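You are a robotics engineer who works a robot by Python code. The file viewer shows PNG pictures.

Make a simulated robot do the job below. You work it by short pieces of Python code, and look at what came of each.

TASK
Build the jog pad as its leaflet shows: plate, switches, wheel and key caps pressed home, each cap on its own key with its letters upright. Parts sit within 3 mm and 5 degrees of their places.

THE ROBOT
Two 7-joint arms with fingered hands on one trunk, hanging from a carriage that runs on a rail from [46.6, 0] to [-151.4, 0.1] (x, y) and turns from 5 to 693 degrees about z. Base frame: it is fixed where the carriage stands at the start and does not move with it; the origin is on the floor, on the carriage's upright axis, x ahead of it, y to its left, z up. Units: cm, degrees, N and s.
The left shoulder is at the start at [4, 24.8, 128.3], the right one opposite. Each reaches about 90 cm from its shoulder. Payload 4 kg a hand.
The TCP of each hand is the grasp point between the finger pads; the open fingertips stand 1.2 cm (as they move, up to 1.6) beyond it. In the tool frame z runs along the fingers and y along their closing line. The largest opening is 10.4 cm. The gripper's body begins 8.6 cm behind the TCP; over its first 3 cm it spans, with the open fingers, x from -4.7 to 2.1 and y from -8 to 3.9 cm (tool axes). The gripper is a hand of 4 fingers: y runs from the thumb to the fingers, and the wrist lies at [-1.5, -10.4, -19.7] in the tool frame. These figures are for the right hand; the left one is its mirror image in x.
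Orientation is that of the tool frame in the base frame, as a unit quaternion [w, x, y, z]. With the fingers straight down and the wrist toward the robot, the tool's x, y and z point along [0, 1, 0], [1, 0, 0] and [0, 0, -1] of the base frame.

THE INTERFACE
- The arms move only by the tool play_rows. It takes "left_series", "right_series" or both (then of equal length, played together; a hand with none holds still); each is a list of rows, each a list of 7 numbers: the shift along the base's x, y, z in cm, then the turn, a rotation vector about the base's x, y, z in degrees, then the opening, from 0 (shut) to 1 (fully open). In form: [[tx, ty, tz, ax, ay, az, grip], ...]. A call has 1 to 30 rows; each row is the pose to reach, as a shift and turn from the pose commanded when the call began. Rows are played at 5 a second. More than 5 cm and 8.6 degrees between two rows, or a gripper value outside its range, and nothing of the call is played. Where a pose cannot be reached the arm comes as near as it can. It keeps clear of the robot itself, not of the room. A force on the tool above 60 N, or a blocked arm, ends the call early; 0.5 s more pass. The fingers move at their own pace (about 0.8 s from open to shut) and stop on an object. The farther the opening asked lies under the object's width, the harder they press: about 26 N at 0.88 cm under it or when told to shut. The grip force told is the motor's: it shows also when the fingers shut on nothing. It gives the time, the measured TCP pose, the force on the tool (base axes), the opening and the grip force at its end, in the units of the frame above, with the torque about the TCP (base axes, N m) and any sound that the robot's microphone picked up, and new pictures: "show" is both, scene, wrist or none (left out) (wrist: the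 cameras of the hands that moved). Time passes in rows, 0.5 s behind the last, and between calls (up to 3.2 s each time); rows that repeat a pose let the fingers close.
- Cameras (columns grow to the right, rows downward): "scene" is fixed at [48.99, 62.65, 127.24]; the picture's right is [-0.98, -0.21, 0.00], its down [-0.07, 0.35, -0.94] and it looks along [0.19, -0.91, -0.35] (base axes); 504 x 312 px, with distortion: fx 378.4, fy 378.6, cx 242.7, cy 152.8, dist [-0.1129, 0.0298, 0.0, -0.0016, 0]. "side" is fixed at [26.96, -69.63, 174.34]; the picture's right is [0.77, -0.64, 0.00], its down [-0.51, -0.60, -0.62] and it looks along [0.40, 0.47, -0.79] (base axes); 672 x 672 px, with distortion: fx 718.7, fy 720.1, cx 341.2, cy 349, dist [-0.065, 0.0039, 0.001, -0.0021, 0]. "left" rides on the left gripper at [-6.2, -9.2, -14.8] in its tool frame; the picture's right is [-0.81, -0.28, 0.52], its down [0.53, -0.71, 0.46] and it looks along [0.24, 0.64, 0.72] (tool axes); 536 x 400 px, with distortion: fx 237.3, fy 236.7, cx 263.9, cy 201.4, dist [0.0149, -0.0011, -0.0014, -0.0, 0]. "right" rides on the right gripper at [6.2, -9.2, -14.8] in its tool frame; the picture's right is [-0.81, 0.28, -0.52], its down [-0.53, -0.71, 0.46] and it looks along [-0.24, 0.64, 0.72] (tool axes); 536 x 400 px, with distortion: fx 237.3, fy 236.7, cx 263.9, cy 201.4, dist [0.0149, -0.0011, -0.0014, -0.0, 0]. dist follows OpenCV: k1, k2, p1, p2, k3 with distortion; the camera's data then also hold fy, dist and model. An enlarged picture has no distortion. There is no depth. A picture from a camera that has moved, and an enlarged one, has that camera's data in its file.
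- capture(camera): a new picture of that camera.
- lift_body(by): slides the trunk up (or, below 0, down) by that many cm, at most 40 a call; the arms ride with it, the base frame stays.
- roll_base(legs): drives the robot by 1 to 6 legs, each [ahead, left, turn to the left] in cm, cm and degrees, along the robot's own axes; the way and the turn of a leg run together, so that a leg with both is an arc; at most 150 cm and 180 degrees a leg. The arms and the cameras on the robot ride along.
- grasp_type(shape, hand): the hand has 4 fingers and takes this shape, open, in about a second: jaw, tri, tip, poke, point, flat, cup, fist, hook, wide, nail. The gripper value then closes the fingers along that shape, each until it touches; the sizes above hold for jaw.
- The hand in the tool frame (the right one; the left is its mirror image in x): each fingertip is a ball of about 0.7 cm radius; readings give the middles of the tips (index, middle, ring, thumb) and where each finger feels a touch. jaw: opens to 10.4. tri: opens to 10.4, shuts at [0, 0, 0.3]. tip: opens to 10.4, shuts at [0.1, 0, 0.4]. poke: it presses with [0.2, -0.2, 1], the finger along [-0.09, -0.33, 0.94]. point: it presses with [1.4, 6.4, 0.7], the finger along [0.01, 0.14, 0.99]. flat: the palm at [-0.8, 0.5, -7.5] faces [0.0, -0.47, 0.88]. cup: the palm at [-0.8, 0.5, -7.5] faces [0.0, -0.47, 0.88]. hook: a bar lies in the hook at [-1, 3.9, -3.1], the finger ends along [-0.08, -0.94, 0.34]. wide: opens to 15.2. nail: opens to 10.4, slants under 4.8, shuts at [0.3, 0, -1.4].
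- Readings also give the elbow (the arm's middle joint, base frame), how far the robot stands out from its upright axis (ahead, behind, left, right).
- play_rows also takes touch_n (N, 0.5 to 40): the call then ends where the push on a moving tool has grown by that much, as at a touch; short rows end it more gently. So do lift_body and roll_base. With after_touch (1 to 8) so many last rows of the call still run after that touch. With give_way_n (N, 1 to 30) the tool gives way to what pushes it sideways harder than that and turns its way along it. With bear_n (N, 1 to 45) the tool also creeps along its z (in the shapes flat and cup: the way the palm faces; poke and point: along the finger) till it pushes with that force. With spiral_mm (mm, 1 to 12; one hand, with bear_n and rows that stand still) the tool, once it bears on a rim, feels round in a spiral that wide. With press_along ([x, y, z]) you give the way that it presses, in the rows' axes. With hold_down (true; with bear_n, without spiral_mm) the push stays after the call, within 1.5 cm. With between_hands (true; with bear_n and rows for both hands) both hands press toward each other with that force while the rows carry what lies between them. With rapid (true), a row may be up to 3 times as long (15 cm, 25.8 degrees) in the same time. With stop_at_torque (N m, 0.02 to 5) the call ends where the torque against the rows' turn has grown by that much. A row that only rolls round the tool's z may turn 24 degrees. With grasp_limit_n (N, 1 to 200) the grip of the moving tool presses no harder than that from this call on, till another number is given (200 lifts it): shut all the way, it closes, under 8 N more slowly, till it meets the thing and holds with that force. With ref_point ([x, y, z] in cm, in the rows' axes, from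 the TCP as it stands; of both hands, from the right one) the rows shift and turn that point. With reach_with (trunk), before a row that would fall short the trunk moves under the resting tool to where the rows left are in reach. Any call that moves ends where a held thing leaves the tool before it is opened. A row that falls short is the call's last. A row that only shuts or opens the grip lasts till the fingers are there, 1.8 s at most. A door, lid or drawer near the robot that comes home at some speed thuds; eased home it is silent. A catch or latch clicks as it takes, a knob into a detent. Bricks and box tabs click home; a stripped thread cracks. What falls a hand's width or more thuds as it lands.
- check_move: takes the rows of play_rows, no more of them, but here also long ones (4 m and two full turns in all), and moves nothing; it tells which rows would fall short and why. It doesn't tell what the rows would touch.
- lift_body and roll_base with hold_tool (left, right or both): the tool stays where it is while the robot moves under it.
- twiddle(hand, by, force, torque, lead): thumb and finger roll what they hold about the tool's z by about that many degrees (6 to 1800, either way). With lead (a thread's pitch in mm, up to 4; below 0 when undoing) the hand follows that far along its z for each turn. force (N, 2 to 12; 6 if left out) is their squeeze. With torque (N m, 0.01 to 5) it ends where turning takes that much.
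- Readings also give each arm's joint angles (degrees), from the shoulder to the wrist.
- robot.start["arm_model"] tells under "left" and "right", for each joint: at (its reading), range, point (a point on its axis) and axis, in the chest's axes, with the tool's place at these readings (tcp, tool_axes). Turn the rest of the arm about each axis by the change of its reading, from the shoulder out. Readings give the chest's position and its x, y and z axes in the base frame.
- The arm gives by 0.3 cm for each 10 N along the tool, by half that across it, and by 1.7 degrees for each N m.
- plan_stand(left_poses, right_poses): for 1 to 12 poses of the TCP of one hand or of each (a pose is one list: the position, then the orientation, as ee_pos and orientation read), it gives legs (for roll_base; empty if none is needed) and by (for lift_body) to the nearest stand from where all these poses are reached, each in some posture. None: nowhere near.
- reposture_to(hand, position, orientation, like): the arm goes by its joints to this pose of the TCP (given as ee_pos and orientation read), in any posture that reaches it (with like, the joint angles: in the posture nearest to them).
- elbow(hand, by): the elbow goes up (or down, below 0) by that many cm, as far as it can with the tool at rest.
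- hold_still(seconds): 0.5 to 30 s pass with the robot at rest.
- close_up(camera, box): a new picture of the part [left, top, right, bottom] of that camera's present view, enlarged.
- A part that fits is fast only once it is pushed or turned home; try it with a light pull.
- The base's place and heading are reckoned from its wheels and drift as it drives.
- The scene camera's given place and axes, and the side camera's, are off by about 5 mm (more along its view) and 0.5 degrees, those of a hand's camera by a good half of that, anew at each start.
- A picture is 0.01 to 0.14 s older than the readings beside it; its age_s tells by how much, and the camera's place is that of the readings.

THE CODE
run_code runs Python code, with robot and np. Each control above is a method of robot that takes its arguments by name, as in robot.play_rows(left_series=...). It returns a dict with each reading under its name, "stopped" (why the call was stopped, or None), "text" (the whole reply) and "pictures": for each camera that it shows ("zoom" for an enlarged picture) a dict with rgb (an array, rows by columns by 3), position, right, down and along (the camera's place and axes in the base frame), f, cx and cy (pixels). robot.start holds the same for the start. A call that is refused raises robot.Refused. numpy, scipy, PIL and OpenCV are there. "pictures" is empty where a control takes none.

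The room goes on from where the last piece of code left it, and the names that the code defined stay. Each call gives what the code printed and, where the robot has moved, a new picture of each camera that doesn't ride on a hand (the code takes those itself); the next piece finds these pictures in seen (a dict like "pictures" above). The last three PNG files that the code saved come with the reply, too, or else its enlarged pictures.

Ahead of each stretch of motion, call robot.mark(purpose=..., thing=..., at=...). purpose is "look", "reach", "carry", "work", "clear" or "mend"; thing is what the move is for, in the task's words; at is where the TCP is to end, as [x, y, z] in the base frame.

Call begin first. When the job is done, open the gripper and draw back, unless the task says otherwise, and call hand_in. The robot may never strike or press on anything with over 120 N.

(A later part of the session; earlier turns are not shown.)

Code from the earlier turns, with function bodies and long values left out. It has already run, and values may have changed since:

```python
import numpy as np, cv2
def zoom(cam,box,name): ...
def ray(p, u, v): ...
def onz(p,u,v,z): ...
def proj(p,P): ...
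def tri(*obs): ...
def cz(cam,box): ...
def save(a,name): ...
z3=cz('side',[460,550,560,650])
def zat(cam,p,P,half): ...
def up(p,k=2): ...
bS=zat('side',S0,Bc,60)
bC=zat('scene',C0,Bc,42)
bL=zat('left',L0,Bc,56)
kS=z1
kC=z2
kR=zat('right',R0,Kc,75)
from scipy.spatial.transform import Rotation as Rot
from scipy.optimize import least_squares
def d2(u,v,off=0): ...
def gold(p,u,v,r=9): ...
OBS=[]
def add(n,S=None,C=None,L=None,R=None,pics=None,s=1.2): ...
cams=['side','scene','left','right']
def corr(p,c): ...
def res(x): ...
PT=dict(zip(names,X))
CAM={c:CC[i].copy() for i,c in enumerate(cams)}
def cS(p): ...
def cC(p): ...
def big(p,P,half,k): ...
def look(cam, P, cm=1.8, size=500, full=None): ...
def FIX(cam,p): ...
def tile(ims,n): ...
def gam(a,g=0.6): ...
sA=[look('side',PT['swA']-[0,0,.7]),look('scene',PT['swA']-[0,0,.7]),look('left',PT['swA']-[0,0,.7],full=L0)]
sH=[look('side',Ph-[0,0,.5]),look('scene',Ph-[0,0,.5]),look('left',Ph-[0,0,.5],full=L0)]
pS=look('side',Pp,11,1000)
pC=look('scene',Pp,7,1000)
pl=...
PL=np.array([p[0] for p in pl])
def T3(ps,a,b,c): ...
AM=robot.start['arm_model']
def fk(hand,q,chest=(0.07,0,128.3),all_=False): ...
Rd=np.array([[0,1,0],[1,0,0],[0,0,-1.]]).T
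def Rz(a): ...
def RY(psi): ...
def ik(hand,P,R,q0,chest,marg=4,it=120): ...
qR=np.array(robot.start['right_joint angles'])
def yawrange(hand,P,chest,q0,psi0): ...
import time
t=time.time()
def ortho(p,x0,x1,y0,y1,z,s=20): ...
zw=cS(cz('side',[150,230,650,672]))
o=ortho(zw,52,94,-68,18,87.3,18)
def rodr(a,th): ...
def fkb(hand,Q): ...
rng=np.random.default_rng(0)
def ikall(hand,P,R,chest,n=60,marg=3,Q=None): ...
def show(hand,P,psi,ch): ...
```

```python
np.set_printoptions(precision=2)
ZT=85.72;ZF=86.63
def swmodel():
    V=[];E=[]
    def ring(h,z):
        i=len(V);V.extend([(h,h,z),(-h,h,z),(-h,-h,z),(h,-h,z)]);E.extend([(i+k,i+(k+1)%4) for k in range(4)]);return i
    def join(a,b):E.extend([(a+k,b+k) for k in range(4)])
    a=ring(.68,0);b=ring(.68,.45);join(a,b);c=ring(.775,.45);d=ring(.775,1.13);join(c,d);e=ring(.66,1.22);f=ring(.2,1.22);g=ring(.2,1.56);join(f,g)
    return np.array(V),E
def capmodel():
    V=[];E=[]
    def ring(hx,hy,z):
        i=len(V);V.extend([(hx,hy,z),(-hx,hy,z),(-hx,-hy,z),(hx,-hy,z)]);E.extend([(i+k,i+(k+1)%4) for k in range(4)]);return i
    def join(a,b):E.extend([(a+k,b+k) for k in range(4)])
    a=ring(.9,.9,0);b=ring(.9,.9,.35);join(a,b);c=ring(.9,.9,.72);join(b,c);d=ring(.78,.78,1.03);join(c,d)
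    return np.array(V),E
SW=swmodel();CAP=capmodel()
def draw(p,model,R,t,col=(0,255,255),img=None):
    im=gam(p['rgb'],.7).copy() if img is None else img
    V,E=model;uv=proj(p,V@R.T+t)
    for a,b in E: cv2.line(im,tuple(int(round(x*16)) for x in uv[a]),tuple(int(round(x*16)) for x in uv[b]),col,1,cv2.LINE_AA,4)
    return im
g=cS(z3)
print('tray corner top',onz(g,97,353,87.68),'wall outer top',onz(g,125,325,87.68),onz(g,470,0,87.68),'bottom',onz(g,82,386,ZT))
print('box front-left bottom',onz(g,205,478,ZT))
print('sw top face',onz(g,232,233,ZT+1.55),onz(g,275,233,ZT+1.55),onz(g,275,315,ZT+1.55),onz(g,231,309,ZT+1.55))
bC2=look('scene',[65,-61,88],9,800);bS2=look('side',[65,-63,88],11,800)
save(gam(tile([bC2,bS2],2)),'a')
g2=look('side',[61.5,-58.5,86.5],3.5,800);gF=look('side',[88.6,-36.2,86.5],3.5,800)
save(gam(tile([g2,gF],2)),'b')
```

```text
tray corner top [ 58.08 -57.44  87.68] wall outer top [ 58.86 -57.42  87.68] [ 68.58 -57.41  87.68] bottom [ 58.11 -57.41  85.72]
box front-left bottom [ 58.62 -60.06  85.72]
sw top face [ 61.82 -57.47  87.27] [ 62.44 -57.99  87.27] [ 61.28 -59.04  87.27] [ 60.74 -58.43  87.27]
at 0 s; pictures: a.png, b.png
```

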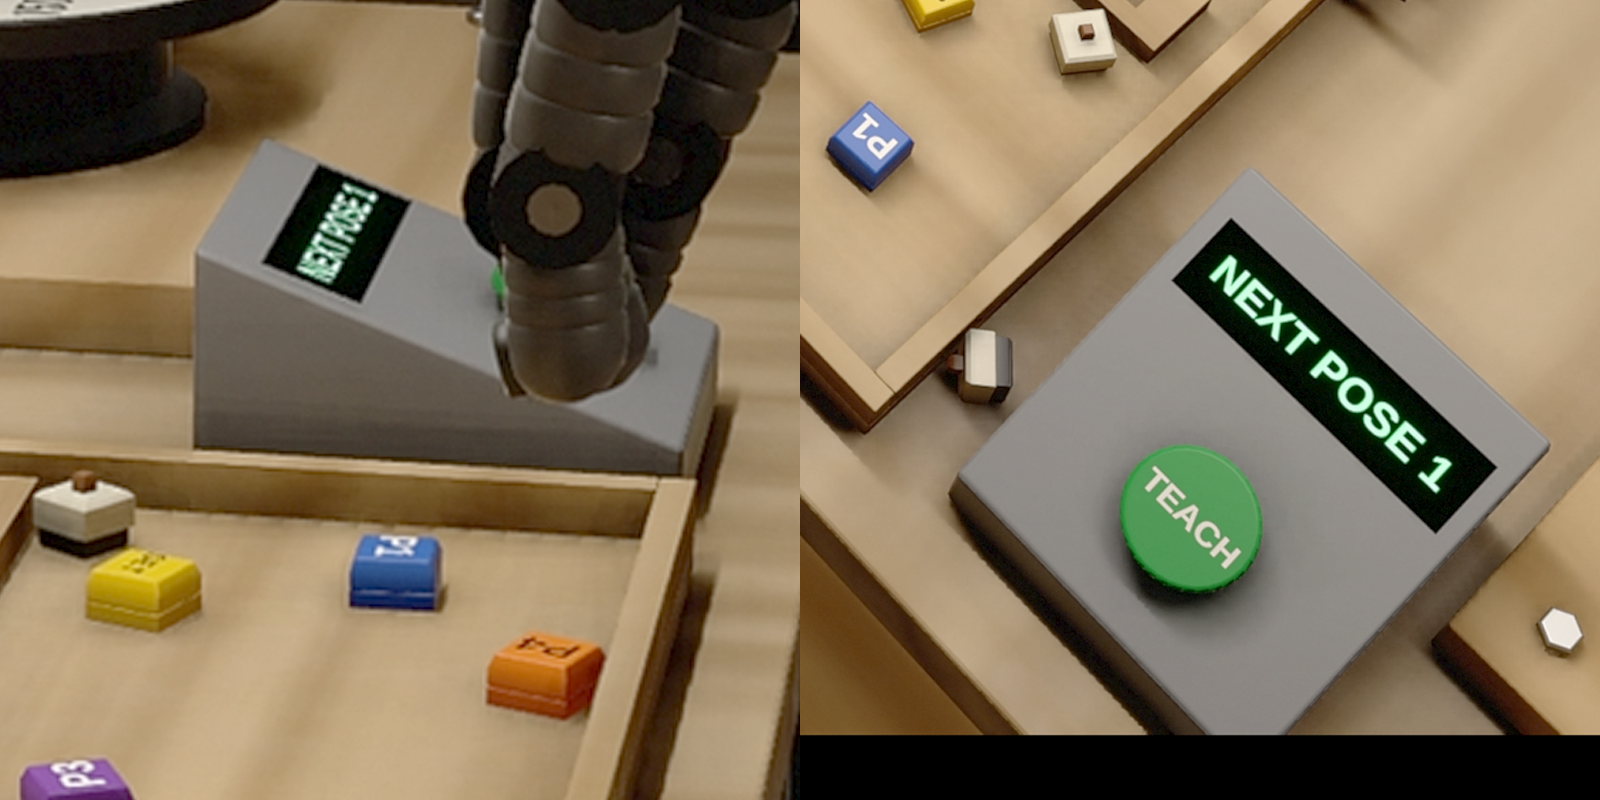

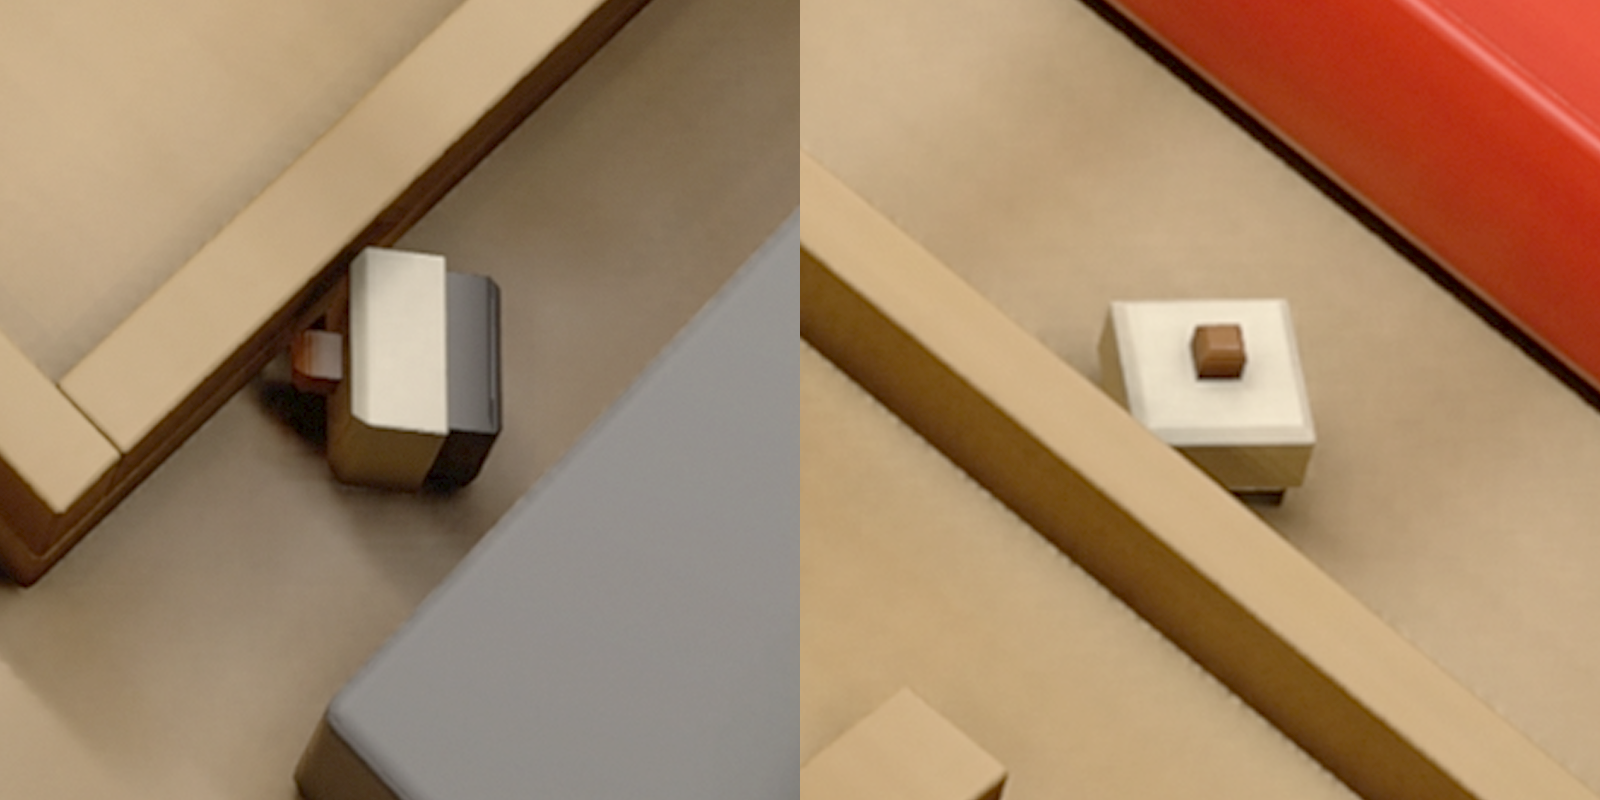

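```python
def q2R(q): return Rot.from_quat([q[1],q[2],q[3],q[0]]).as_matrix()
LOG=[]
def st(r,h='right'):
    global LAST
    LAST=r;LOG.append(r)
    R=q2R(r[h+'_orientation']);e=Rot.from_matrix(R@Rd.T).as_euler('ZYX',degrees=True)
    print(f"t={r['time']} stop={r['stopped']} {h} P={np.array(r[h+'_ee_pos'])} ypr={e} F={r[h+'_contact_force']} M={r[h+'_moment']} w={r[h+'_width']} gf={r[h+'_gripper_force']}")
    std=('time','left_','right_','trunk travel','robot x','stands out','chest')
    for l in r['text'].split('\n'):
        if l and (not l.startswith(std) or 'touch' in l or 'mean' in l): print('   ',l)
robot.mark(purpose='reach',thing='board',at=[66.9,-38.4,127.1])
r=robot.lift_body(by=8);st(r)
r=robot.roll_base(legs=[[22,0,0]]);st(r);print(r['text'])
```

```text
t=1.6 stop=None right P=[ 44.86 -38.3  127.05] ypr=[0.08 0.   0.  ] F=[0.2, 1.4, 0.0] M=[-0.02, -0.01, -0.01] w=10.37 gf=0.1
t=3.5 stop=None right P=[ 66.83 -38.03 127.15] ypr=[0.32 0.   0.  ] F=[0.2, 0.4, -0.1] M=[0.01, -0.01, 0.0] w=10.37 gf=0.0
time: 3.5
left_ee_pos: [70.66, -0.06, 117.06]
left_orientation: [0.001, 0.705, 0.709, -0.001]
left_contact_force: [0.0, 0.3, -0.5]
left_moment: [0.0, 0.0, 0.0]
left_width: 10.34
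left_gripper_force: 0.1
left_shape: jaw
left_fingertips: [[-0.56, 5.84, 0.29], [1.1, 5.88, 0.43], [2.84, 6.03, -0.05], [0.03, -5.95, 0.19]]
left_joint angles: [34.8, -3.6, -38.2, 114.5, -4.6, -114.9, 36.2]
left_elbow: [46.04, 20.97, 111.09]
right_ee_pos: [66.83, -38.03, 127.15]
right_orientation: [0.0, 0.705, 0.709, 0.0]
right_contact_force: [0.2, 0.4, -0.1]
right_moment: [0.01, -0.01, 0.0]
right_width: 10.37
right_gripper_force: 0.0
right_shape: jaw
right_fingertips: [[0.64, 5.8, 0.32], [-1.16, 5.9, 0.4], [-2.74, 5.86, -0.02], [0.0, -5.87, 0.17]]
right_joint angles: [13.1, 131.6, -13.2, 127.5, 104.4, -36.3, 34.4]
right_elbow: [24.15, -49.69, 157.32]
trunk travel left (down, up): [-48.5, 27.8]
robot x, y, heading: [21.97, -0.06, 0.6]
stands out: [56.5, 9.4, 31.3, 57.5]
chest position: [21.91, 0.04, 136.36]
chest axes: [[1.0, 0.0064, 0.0002], [-0.0064, 1.0, 0.0001], [-0.0002, -0.0001, 1.0]]
at 4 s; pictures: scene, side
```

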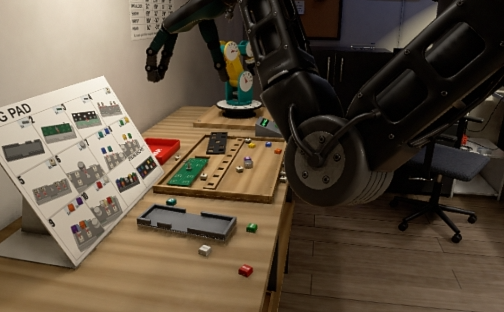

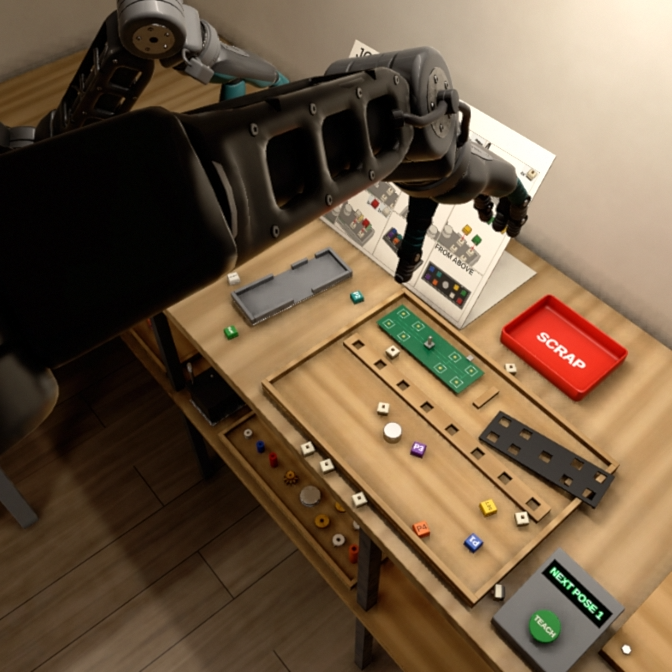

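```python
R1=robot.capture(camera='right')['pictures']['right'];L1=robot.capture(camera='left')['pictures']['left']
rd1=LAST
bR1=zat('right',R1,[81.6,-25.5,87.5],60);bL1=zat('left',L1,[81.6,-25.5,87.5],70);kL1=zat('left',L1,[73.8,-1.3,87.5],90);nR1=zat('right',R1,[62,-31,87.5],80);kR1=zat('right',R1,[73.8,-1.3,87.5],70)
r=robot.grasp_type(shape='tri',hand='right');st(r);print(r['right_fingertips'])
R1b=robot.capture(camera='right')['pictures']['right']
save(gam(tile([R1b,L1,bR1,bL1,kR1,kL1,nR1],2),.7),'a')
h1=look('side',[67,-38,131],10,700);h2=look('scene',[67,-38,131],10,700)
save(gam(tile([h1,h2],2),.5),'b')
```

```text
t=4.4 stop=None right P=[ 66.88 -38.04 127.16] ypr=[0.32 0.   0.  ] F=[0.6, 0.0, 0.2] M=[-0.04, 0.01, 0.03] w=10.21 gf=0.0
[[0.77, 5.82, 0.23], [-0.94, 5.88, 0.4], [-2.54, -0.63, -5.15], [0.0, -5.87, 0.17]]
at 4 s; pictures: scene, side, a.png, b.png
```

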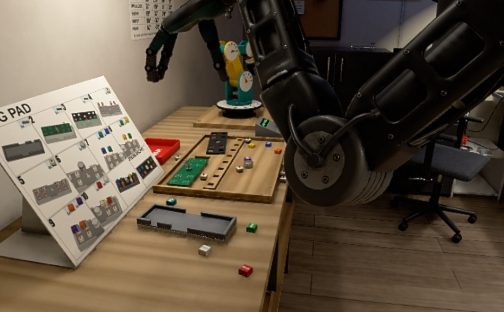

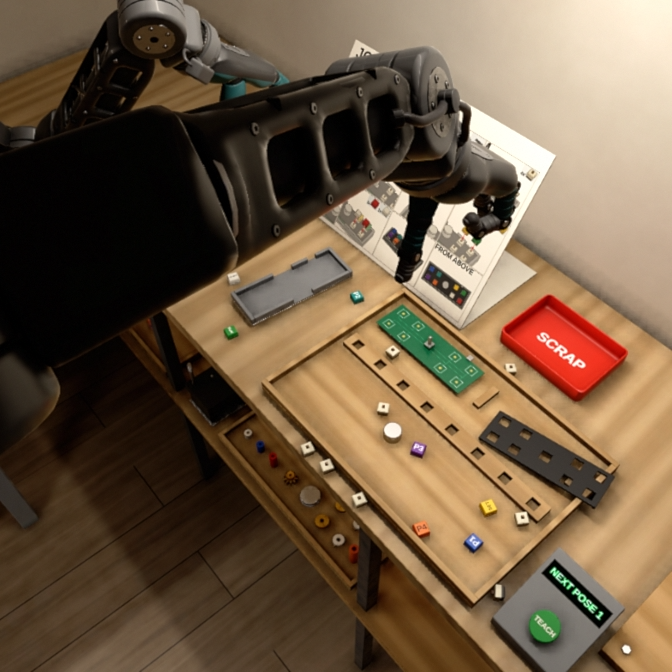

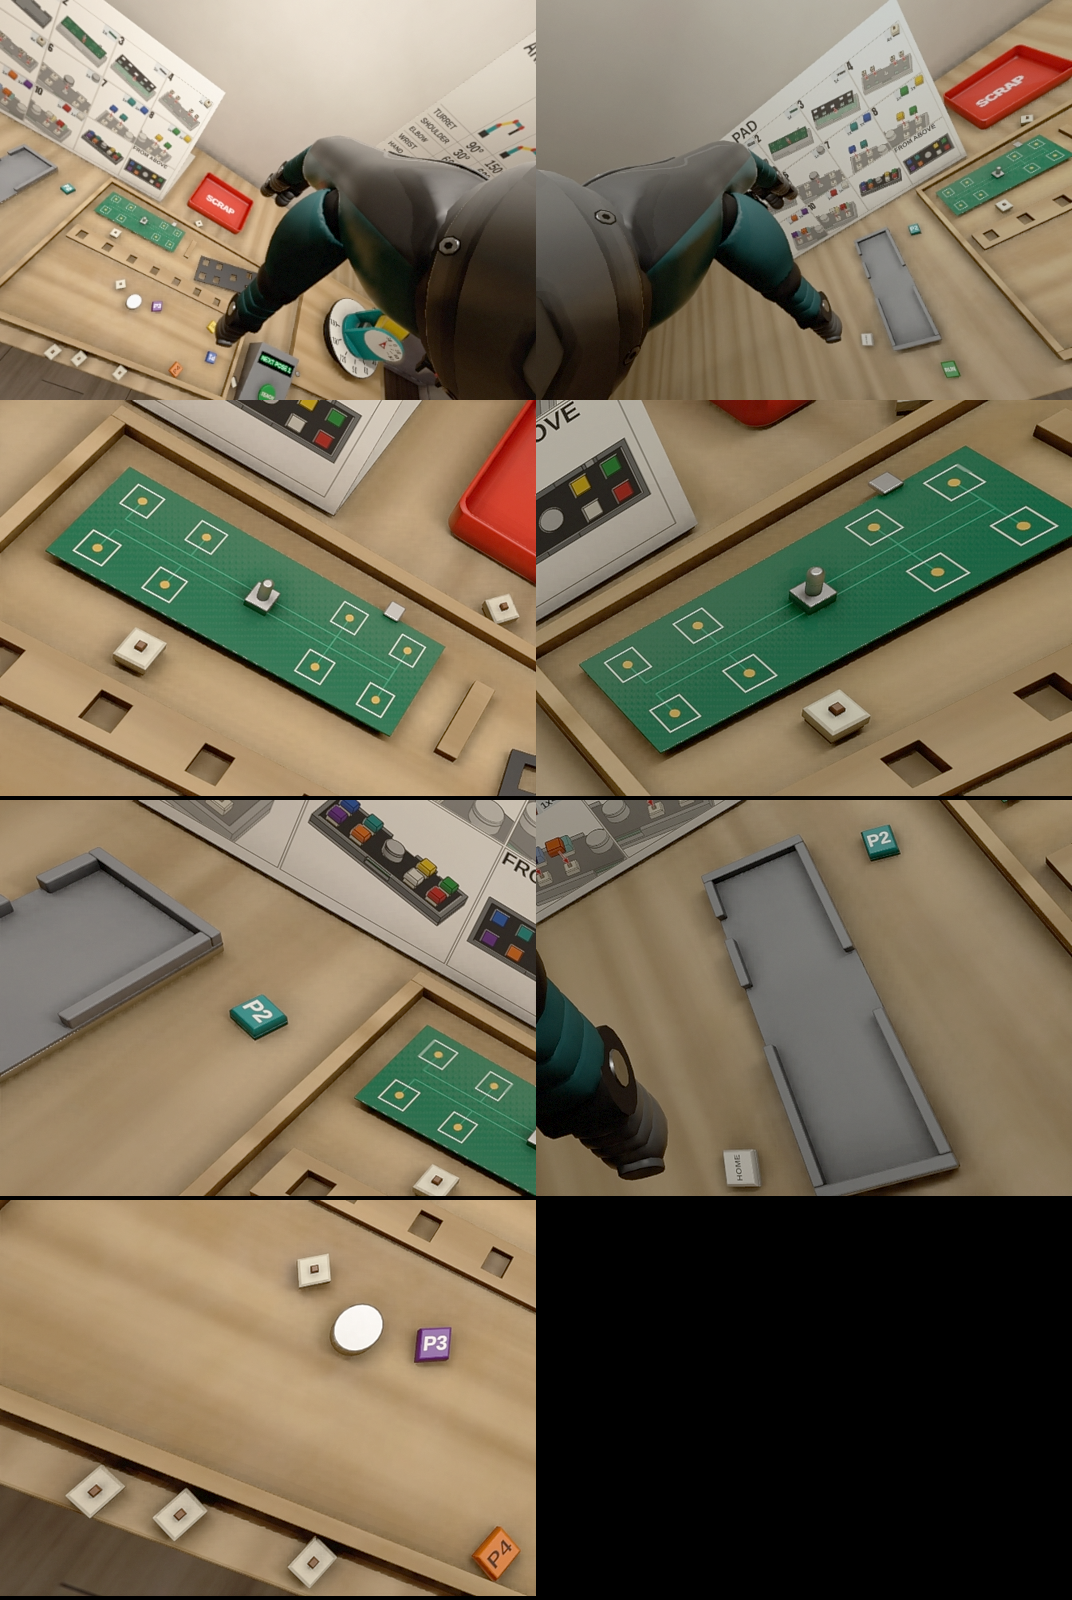

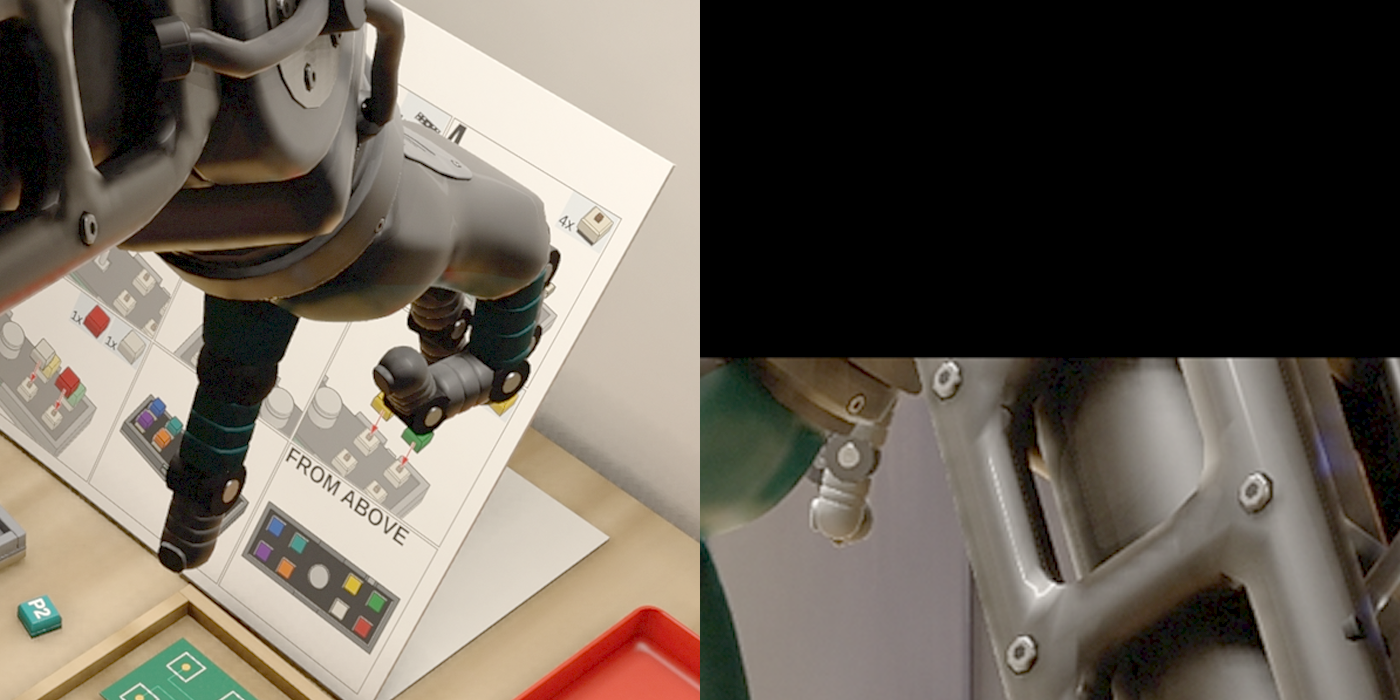

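```python
from scipy.spatial.transform import Slerp
CMD={h:[np.array(LAST[h+'_ee_pos'],float),q2R(LAST[h+'_orientation']),1.0] for h in('left','right')}
def meas(h='right',r=None):
    r=r or LAST
    return np.array(r[h+'_ee_pos'],float),q2R(r[h+'_orientation'])
def path(h,way,vmax=4.2,wmax=7.5,nmin=2,n=None,ease=True,blend=0.35):
    # way: list of (P,R,grip); returns absolute poses on a rounded, eased path
    P0,R0,g0=CMD[h];Ps=[P0];Rs=[R0];Gs=[g0]
    for P,R,g in way:
        Ps.append(Ps[-1] if P is None else np.array(P,float));Rs.append(Rs[-1] if R is None else R);Gs.append(Gs[-1] if g is None else g)
    Ps=np.array(Ps);RR=Rot.from_matrix(np.array(Rs))
    seg=np.array([max(np.linalg.norm(Ps[i+1]-Ps[i])/vmax,np.degrees((RR[i+1]*RR[i].inv()).magnitude())/wmax,1e-3) for i in range(len(way))])
    s=np.r_[0,np.cumsum(seg)];L=s[-1];sl=Slerp(s,RR)
    if n is None: n=max(nmin,int(np.ceil(L+(1.5 if ease else 0))))
    tt=np.linspace(0,1,n*20+1)
    a=min(0.5,1.5/n) if ease else 1e-6
    v=np.minimum(1,np.minimum(tt,1-tt)/a+1e-9);u=np.r_[0,np.cumsum((v[1:]+v[:-1])/2)];u=u/u[-1]*L
    out=[]
    for x in u[20::20]:
        x=min(x,L);w=min(blend,x,L-x);xs=np.linspace(x-w,x+w,7)
        P=np.array([np.interp(xs,s,Ps[:,k]).mean() for k in range(3)])
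        out.append((P,sl(x).as_matrix(),float(np.interp(x,s,Gs))))
    return out
def rows(h,poses):
    P0,R0,_=CMD[h]
    return [[*map(float,P-P0),*map(float,np.degrees(Rot.from_matrix(R@R0.T).as_rotvec())),float(np.clip(g,0,1))] for P,R,g in poses]
def play(right=None,left=None,quiet=False,**kw):
    a={};n=max(len(right or []),len(left or []))
    for h,ps in(('right',right),('left',left)):
        if ps: ps=list(ps)+[ps[-1]]*(n-len(ps));a[h+'_series']=rows(h,ps)
    r=robot.play_rows(**a,**kw)
    for h,ps in(('right',right),('left',left)):
        if ps:
            if r['stopped'] or any(k in kw for k in('bear_n','give_way_n')): CMD[h]=[*meas(h,r),ps[-1][2]]
            else: CMD[h]=[ps[-1][0].copy(),ps[-1][1].copy(),ps[-1][2]]
            st(r,h)
            P,R=meas(h,r);print('    meas-cmd',P-ps[-1][0],np.degrees(Rot.from_matrix(R@ps[-1][1].T).as_rotvec()),'tips',r[h+'_fingertips'],'q',r[h+'_joint angles'])
    return r
def chk(right=None,left=None):
    a={}
    n=max(len(right or []),len(left or []))
    for h,ps in(('right',right),('left',left)):
        if ps: ps=list(ps)+[ps[-1]]*(n-len(ps));a[h+'_series']=rows(h,ps)
    r=robot.check_move(**a);print(r['text']);return r
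pr=path('right',[([79.5,-26.5,100],RY(0.3),0.66),([81.5,-25.4,93],RY(0.3),0.64)])
plf=path('left',[([70,22,119],RY(-20),1.0)],n=len(pr))
print(len(pr));c=chk(pr,plf)
```

```text
11
right hand would fall short: row 10, 11 (row 10: joint 1, 2 at its end (1 is at the shoulder); short by 3.2 cm and 0.0 degrees; another posture of the arm reaches the last pose; with reach_with the robot looks for a place from which the rows are in reach)
left fingertips at the last pose, as now bent (base frame): [[75.2, 19.5, 118.7], [75.8, 21.1, 118.6], [76.5, 22.6, 119.0], [64.4, 24.0, 118.8]]
right fingertips at the last pose, as now bent (base frame): [[87.2, -24.6, 92.6], [87.4, -26.3, 92.5], [80.8, -28.0, 98.0], [75.6, -25.5, 92.7]]
at 4 s; pictures: scene, side
```

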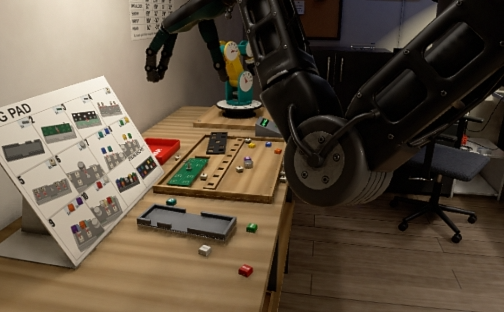

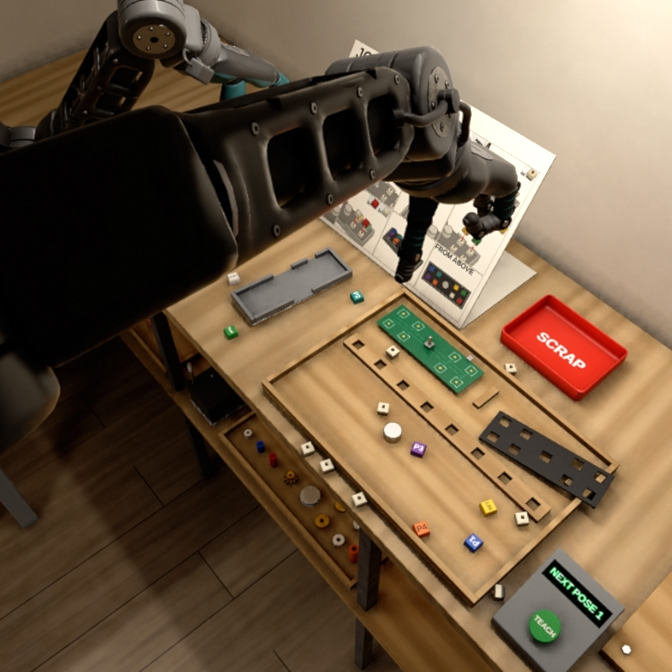

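```python
CH=np.array([21.9,0,136.3])
qn=np.array(LAST['right_joint angles'])
for Pt in([81.5,-25.4,94],[80,-26,99]):
  for like in([42,47,-75,87,23,-45,63],[25,50,-45,90,10,-50,65]):
    Q,E=ikall('right',Pt,RY(0.3),CH,Q=np.array([like],float));qt=Q[0];print(Pt,np.round(qt),E)
    p,r_,pts,ax=fkb('right',qn+(qt-qn)*np.linspace(0,1,11)[:,None])
    print(np.c_[p+CH,np.degrees(np.arccos(-r_[:,2,2]))].round(0).tolist())
```

```text
[81.5, -25.4, 94] [ 51.  51. -73.  94.  34. -53.  56.] [[ 44.16 -48.03 122.5 ]]
code17:7: RuntimeWarning: invalid value encountered in arccos
  print(np.c_[p+CH,np.degrees(np.arccos(-r_[:,2,2]))].round(0).tolist())
[[67.0, -38.0, 127.0, 0.0], [68.0, -42.0, 125.0, 3.0], [69.0, -45.0, 123.0, 6.0], [70.0, -46.0, 119.0, 8.0], [72.0, -47.0, 115.0, 9.0], [73.0, -46.0, 110.0, 10.0], [75.0, -43.0, 106.0, 10.0], [76.0, -40.0, 102.0, 9.0], [78.0, -36.0, 98.0, 7.0], [80.0, -31.0, 96.0, 4.0], [82.0, -25.0, 94.0, nan]]
[81.5, -25.4, 94] [ 36.  45. -52.  94.  29. -58.  45.] [[ 41.72 -46.19 117.44]]
[[67.0, -38.0, 127.0, 0.0], [68.0, -41.0, 125.0, 2.0], [70.0, -44.0, 123.0, 4.0], [71.0, -45.0, 120.0, 5.0], [73.0, -46.0, 116.0, 6.0], [74.0, -45.0, 111.0, 6.0], [76.0, -43.0, 107.0, 6.0], [77.0, -40.0, 103.0, 5.0], [79.0, -36.0, 99.0, 4.0], [80.0, -31.0, 96.0, 2.0], [81.0, -25.0, 94.0, nan]]
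[80, -26, 99] [ 53.  56. -71. 103.  38. -58.  55.] [[ 43.   -50.01 124.65]]
[[67.0, -38.0, 127.0, 0.0], [68.0, -42.0, 125.0, 3.0], [68.0, -44.0, 123.0, 5.0], [69.0, -45.0, 120.0, 7.0], [70.0, -45.0, 116.0, 8.0], [72.0, -44.0, 112.0, 9.0], [73.0, -42.0, 109.0, 9.0], [75.0, -39.0, 105.0, 8.0], [77.0, -35.0, 102.0, 6.0], [78.0, -31.0, 100.0, 4.0], [80.0, -26.0, 99.0, nan]]
[80, -26, 99] [ 36.  50. -49. 103.  33. -64.  45.] [[ 40.93 -48.16 119.2 ]]
[[67.0, -38.0, 127.0, 0.0], [68.0, -41.0, 125.0, 2.0], [69.0, -43.0, 123.0, 3.0], [70.0, -44.0, 120.0, 4.0], [71.0, -44.0, 117.0, 4.0], [73.0, -43.0, 113.0, 5.0], [74.0, -42.0, 109.0, 5.0], [76.0, -39.0, 106.0, 4.0], [77.0, -35.0, 103.0, 3.0], [79.0, -31.0, 101.0, 2.0], [80.0, -26.0, 99.0, nan]]
at 4 s; pictures: none, as the robot has not moved
```

```python
def R2q(R):
    x,y,z,w=Rot.from_matrix(R).as_quat();return [float(w),float(x),float(y),float(z)]
robot.mark(purpose='reach',thing='board',at=[81.5,-25.4,87.9])
r=robot.reposture_to(hand='right',position=[80,-26,99],orientation=R2q(RY(0.3)),like=[42,52,-57,103,35,-62,49]);st(r);print(r['right_joint angles'],r['right_elbow'])
CMD['right']=[np.array([80,-26,99.]),RY(0.3),1.0]
rd2=r;R2=robot.capture(camera='right')['pictures']['right'];bR2=zat('right',R2,[81.6,-25.5,87.5],110)
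plf=path('left',[([70,22,119],RY(-20),1.0)])
pr=path('right',[([81.4,-25.4,91.5],RY(0.3),0.65)],n=len(plf))
r=play(pr,plf)
rd3=r;R3=robot.capture(camera='right')['pictures']['right'];L3=robot.capture(camera='left')['pictures']['left']
save(gam(tile([up(R3),up(bR2),up(L3)],2),.7),'a')
```

```text
t=8.2 stop=None right P=[ 80.1  -25.97  99.04] ypr=[ 0.16 -0.08  0.08] F=[0.1, -0.4, -0.4] M=[-0.02, 0.06, 0.0] w=10.21 gf=0.0
[40.0, 52.3, -54.4, 102.6, 34.5, -62.5, 48.1] [41.49, -48.84, 120.46]
t=10.1 stop=None right P=[ 81.4  -25.4   91.43] ypr=[0.16 0.   0.  ] F=[-0.1, -0.5, 0.5] M=[0.0, -0.04, -0.02] w=6.31 gf=0.1
    left joints allow a turn about the tool's z of: [200.0, -130.0]
    right joints allow a turn about the tool's z of: [140.0, -120.0]
    meas-cmd [ 0.    0.   -0.07] [ 0.    0.   -0.14] tips [[0.75, 3.97, 0.39], [-0.98, 3.88, 0.37], [-2.51, -0.7, -5.65], [-0.01, -3.65, 0.32]] q [37.0, 46.0, -57.0, 91.8, 28.8, -54.6, 48.1]
t=10.1 stop=None left P=[ 70.07  22.03 118.95] ypr=[-19.95  -0.13   0.19] F=[-0.5, 0.7, 0.2] M=[0.0, 0.02, -0.01] w=10.34 gf=0.1
    left joints allow a turn about the tool's z of: [200.0, -130.0]
    right joints allow a turn about the tool's z of: [140.0, -120.0]
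    meas-cmd [ 0.07  0.03 -0.05] [ 0.13 -0.19  0.05] tips [[-0.56, 5.84, 0.29], [1.1, 5.88, 0.43], [2.84, 6.03, -0.05], [0.03, -5.95, 0.19]] q [29.4, 37.6, -13.7, 128.3, 46.4, -100.6, 19.2]
at 10 s; pictures: scene, side
```

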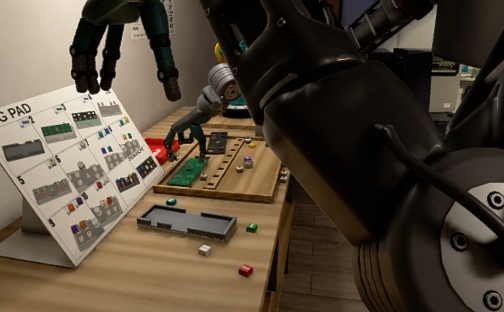

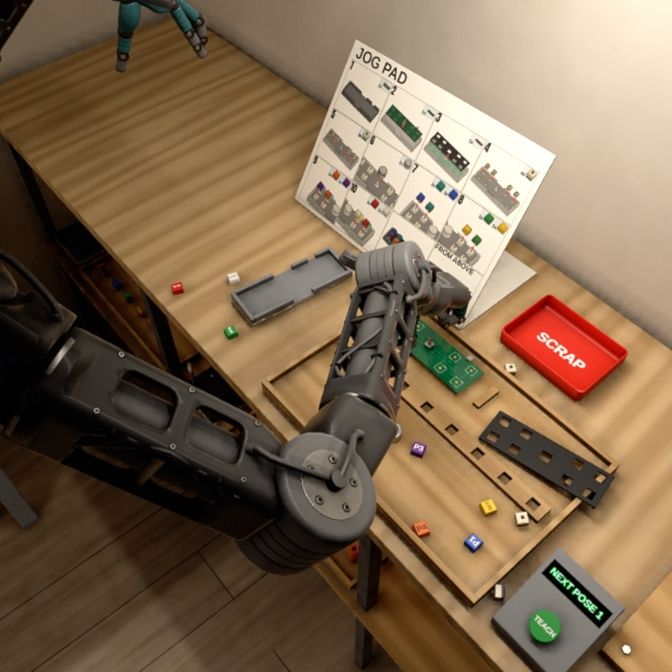

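```python
save(gam(up(R3),.7),'a')
bR3=zat('right',R3,[81.6,-25.5,87.5],150)
fC=look('scene',[81.4,-25.4,91],6,900)
save(gam(fC['rgb'],.6),'b')
save(gam(tile([bR2,bR3,L3],2),.7),'c')
```

```text
at 10 s; pictures: a.png, b.png, c.png
```

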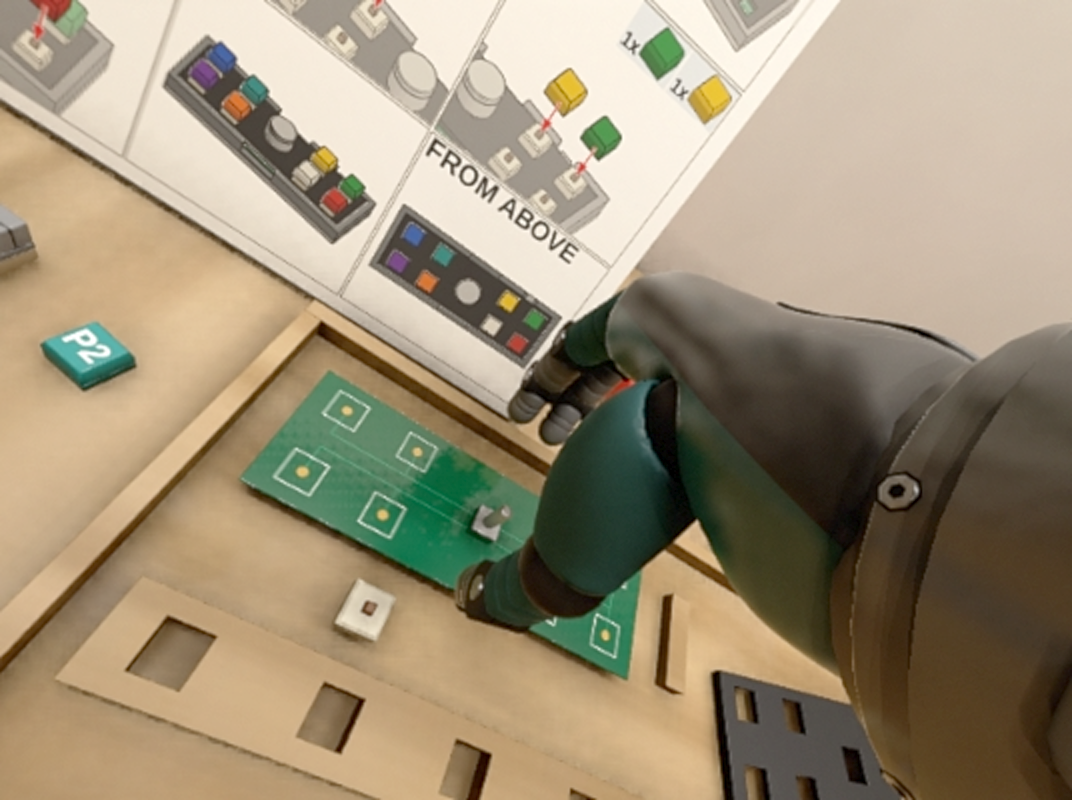

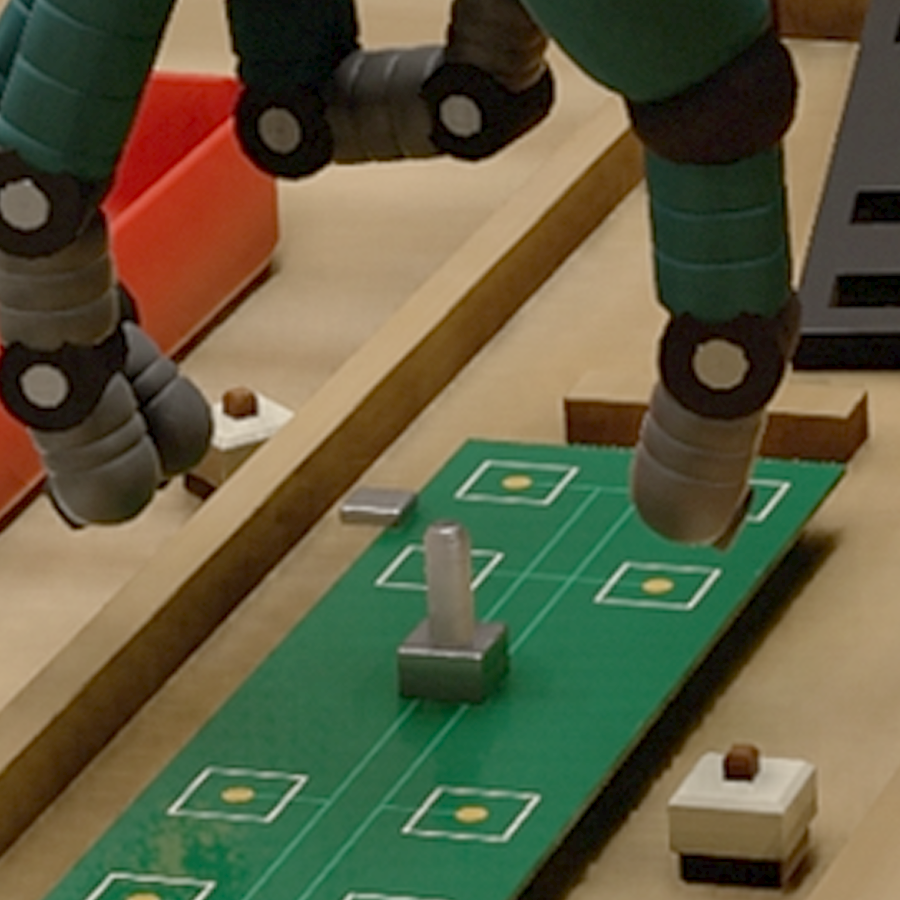

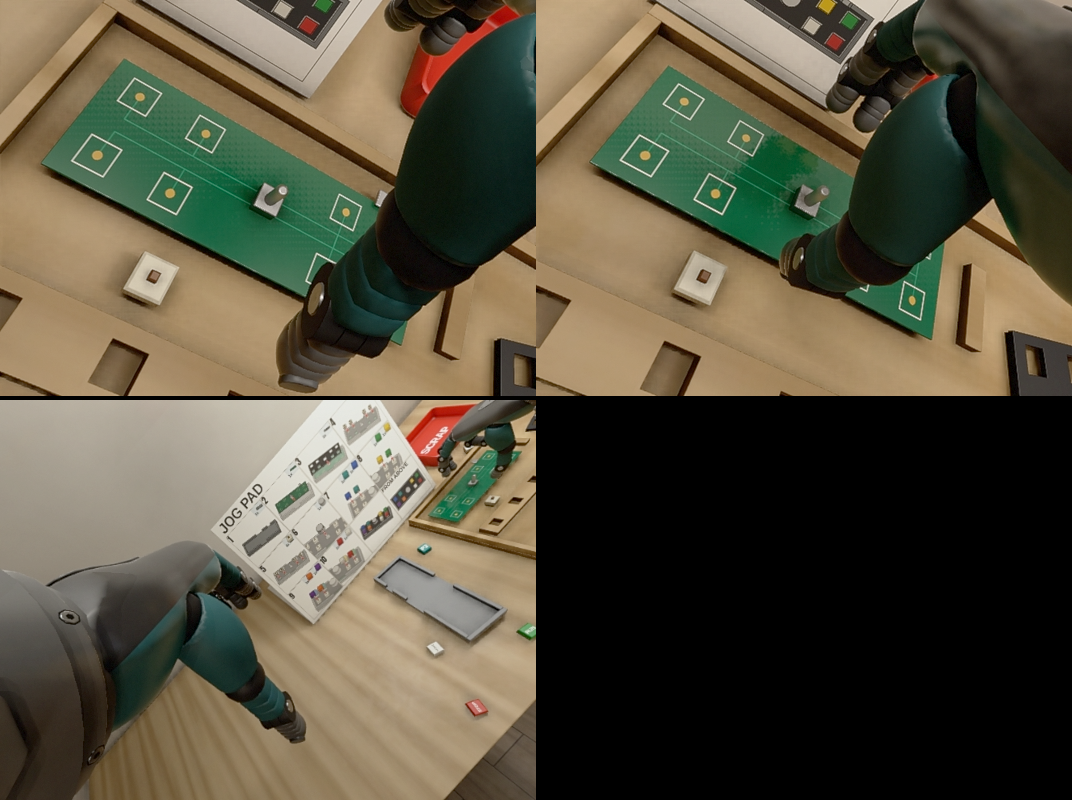

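```python
OB=[(n,c,(c+'0' if c in('left','right') else c),p,u,v,s) for n,c,p,u,v,s in OBS]
def addg(p,cam,key,pts,r=9,s=0.5):
    for i,uv in pts.items(): OB.append((f'g{i}',cam,key,p,*gold(p,*uv,r),s))
def addp(p,cam,key,pts,s=1.2):
    for n,uv in pts.items(): OB.append((n,cam,key,p,*uv,s))
def sh(d,dx,dy): return {k:(u-dx,v-dy) for k,(u,v) in d.items()}
addg(bR1,'right','right1',sh({0:(142,501),1:(206,537),2:(349,618),3:(407,650),4:(97,548),5:(165,584),6:(315,666),7:(376,699)},0,400))
addp(bR1,'right','right1',sh({'swA':(141,645),'swF':(505,605),'shaft':(267,583)},0,400))
addg(bL1,'left','left1',sh({0:(627,664),1:(698,625),2:(874,527),3:(954,482),4:(675,713),5:(749,673),6:(937,572),7:(1023,525)},536,400))
addp(kL1,'left','left1',sh({'k1':(702,876),'k2':(800,835),'k3':(957,1162)},536,800),1.6)
addp(kR1,'right','right1',sh({'k1':(97,847),'k2':(222,933)},0,800),1.6)
addp(nR1,'right','right1',sh({'swB':(314,1268),'wheel':(359,1327),'swC':(95,1490),'swD':(180,1514),'swE':(314,1562)},0,1200))
addg(bR2,'right','right2',{0:(140,97),1:(205,133),2:(346,212),4:(97,155),5:(170,193)})
addp(bR2,'right','right2',{'swA':(154,275),'shaft':(283,190),'bc3':(41,162),'bc0':(124,58)})
addg(bR3,'right','right3',sh({0:(684,101),1:(746,138),4:(645,155),5:(715,193),7:(912,300)},536,0))
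addp(bR3,'right','right3',sh({'swA':(705,275),'bc3':(590,161),'bc0':(669,66),'bc2':(933,338)},536,0))
bL3=zat('left',L3,[81.6,-22,87.5],50);kL3=zat('left',L3,[73.8,-1.3,87.5],80)
def camR(p): return np.stack([p['right'],p['down'],p['along']],1)
def he(p,c):
    q=dict(p);M=camR(p);q['position']=np.array(p['position'])+M@c[:3]
    M=M@Rot.from_rotvec(np.radians(c[3:6])).as_matrix();q['right'],q['down'],q['along']=M.T
    return q
def about(p,c,o):
    q=dict(p);R=Rot.from_rotvec(np.radians(c[3:6])).as_matrix()
    q['position']=R@(np.array(p['position'])-o)+o+c[:3]
    for k in('right','down','along'): q[k]=R@np.array(p[k])
    return q
TCPK={'left0':meas('left',robot.start)[0],'right0':meas('right',robot.start)[0],'left1':meas('left',rd1)[0],'right1':meas('right',rd1)[0],'right2':meas('right',rd2)[0],'right3':meas('right',rd3)[0],'left3':meas('left',rd3)[0]}
def BA(verbose=True):
    global CAM,PT,NOISE
    names=sorted({o[0] for o in OB});keys=sorted({o[2] for o in OB if o[1] in('left','right')})
    X0=np.array([PT[n] if n in PT else tri(*[(o[3],o[4],o[5]) for o in OB if o[0]==n])[0] for n in names])
    grp={}
    for o in OB: grp.setdefault((o[1],o[2],id(o[3])),[]).append(o)
    grp=[(k[0],k[1],v[0][3],np.array([names.index(o[0]) for o in v]),np.array([o[4:6] for o in v]),np.array([o[6] for o in v])[:,None]) for k,v in grp.items()]
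    nk=len(keys)
    def res(x):
        C=x[:24].reshape(4,6);G=x[24:30];N=x[30:30+6*nk].reshape(-1,6);X=x[30+6*nk:].reshape(-1,3);r=[]
        for c,k,p,ii,uv,s in grp:
            i=cams.index(c)
            if i<2:q=corr(p,C[i])
            else:
                q=about(he(p,C[i]),N[keys.index(k)],TCPK[k])
                if k in('left0','right0'): q=about(q,G,np.zeros(3))
            r.append(((proj(q,X[ii])-uv)/s).ravel())
        for i,(a,b) in enumerate([(.45,.4),(.45,.4),(.2,.2),(.2,.2)]): r+= [C[i,:3]/a,C[i,3:]/b]
        r.append(G/[.4,.4,.02,.01,.01,.5]);r.append((N/[.05,.05,.05,.1,.1,.1]).ravel())
        for gs,s in(([f'g{i}' for i in range(8)],.01),([f'k{i}' for i in range(4)],.02),(('swC','swD','swE','swF'),.02),(('swA','swB'),.02)):
            g=X[[names.index(n) for n in gs],2];r.append((g-g.mean())/s)
        return np.concatenate(r)
    sol=least_squares(res,np.r_[np.zeros(30+6*nk),X0.ravel()],loss='soft_l1',f_scale=2)
    x=sol.x;C=x[:24].reshape(4,6);CAM={c:C[i] for i,c in enumerate(cams)}
    NOISE=dict(zip(keys,x[30:30+6*nk].reshape(-1,6)));PT=dict(zip(names,x[30+6*nk:].reshape(-1,3)))
    print(C,'G',x[24:30],'rms',np.sqrt(np.mean(sol.fun**2)),np.abs(sol.fun).max())
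    if verbose:
        for k in keys:print(k,NOISE[k])
        for n in names:print(n,PT[n])
def FIX(cam,p): return corr(p,CAM[cam]) if cam in('side','scene') else he(p,CAM[cam])
BA()
save(gam(np.vstack([up(bL3),up(kL3)]),.7),'a')
```

```text
[[ 0.57  0.54 -0.44  0.26  0.13 -0.14]
 [ 0.1  -0.43 -0.32 -0.42 -0.14 -0.67]
 [-0.25  0.13 -0.34  0.03  0.08 -0.08]
 [ 0.12  0.09  0.19  0.08 -0.06 -0.04]] G [ 0.03 -0.1   0.   -0.   -0.   -0.02] rms 0.39081147147842005 2.381904865658946
left0 [ 0.    0.02  0.01 -0.04 -0.03  0.01]
left1 [-0.01 -0.01  0.   -0.01  0.03 -0.02]
right0 [-0.   -0.03 -0.   -0.01 -0.   -0.01]
right1 [-0.01  0.01  0.02  0.03  0.    0.01]
right2 [-0.01 -0.02 -0.03 -0.02  0.01  0.01]
right3 [ 0.03  0.02 -0.    0.02 -0.02  0.02]
bc0 [ 84.06 -16.59  87.79]
bc1 [ 84.13 -34.47  87.77]
bc2 [ 78.4  -34.48  87.81]
bc3 [ 78.33 -16.62  87.82]
g0 [ 82.8  -18.15  87.83]
g1 [ 82.81 -21.54  87.83]
g2 [ 82.82 -29.5   87.83]
g3 [ 82.83 -32.89  87.83]
g4 [ 79.63 -18.16  87.83]
g5 [ 79.63 -21.55  87.83]
g6 [ 79.65 -29.51  87.83]
g7 [ 79.65 -32.9   87.83]
k0 [64.45  3.14 88.04]
k1 [83.39  1.01 88.04]
k2 [82.62 -5.97 88.04]
k3 [63.66 -3.87 88.04]
shaft [ 81.23 -25.54  90.16]
swA [ 76.32 -22.66  88.49]
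swB [ 68.35 -29.35  88.48]
swC [ 56.28 -27.08  87.58]
swD [ 56.58 -30.87  87.58]
swE [ 56.69 -37.57  87.58]
swF [ 88.23 -36.11  87.58]
wheel [ 66.67 -33.16  88.44]
at 10 s; pictures: a.png
```

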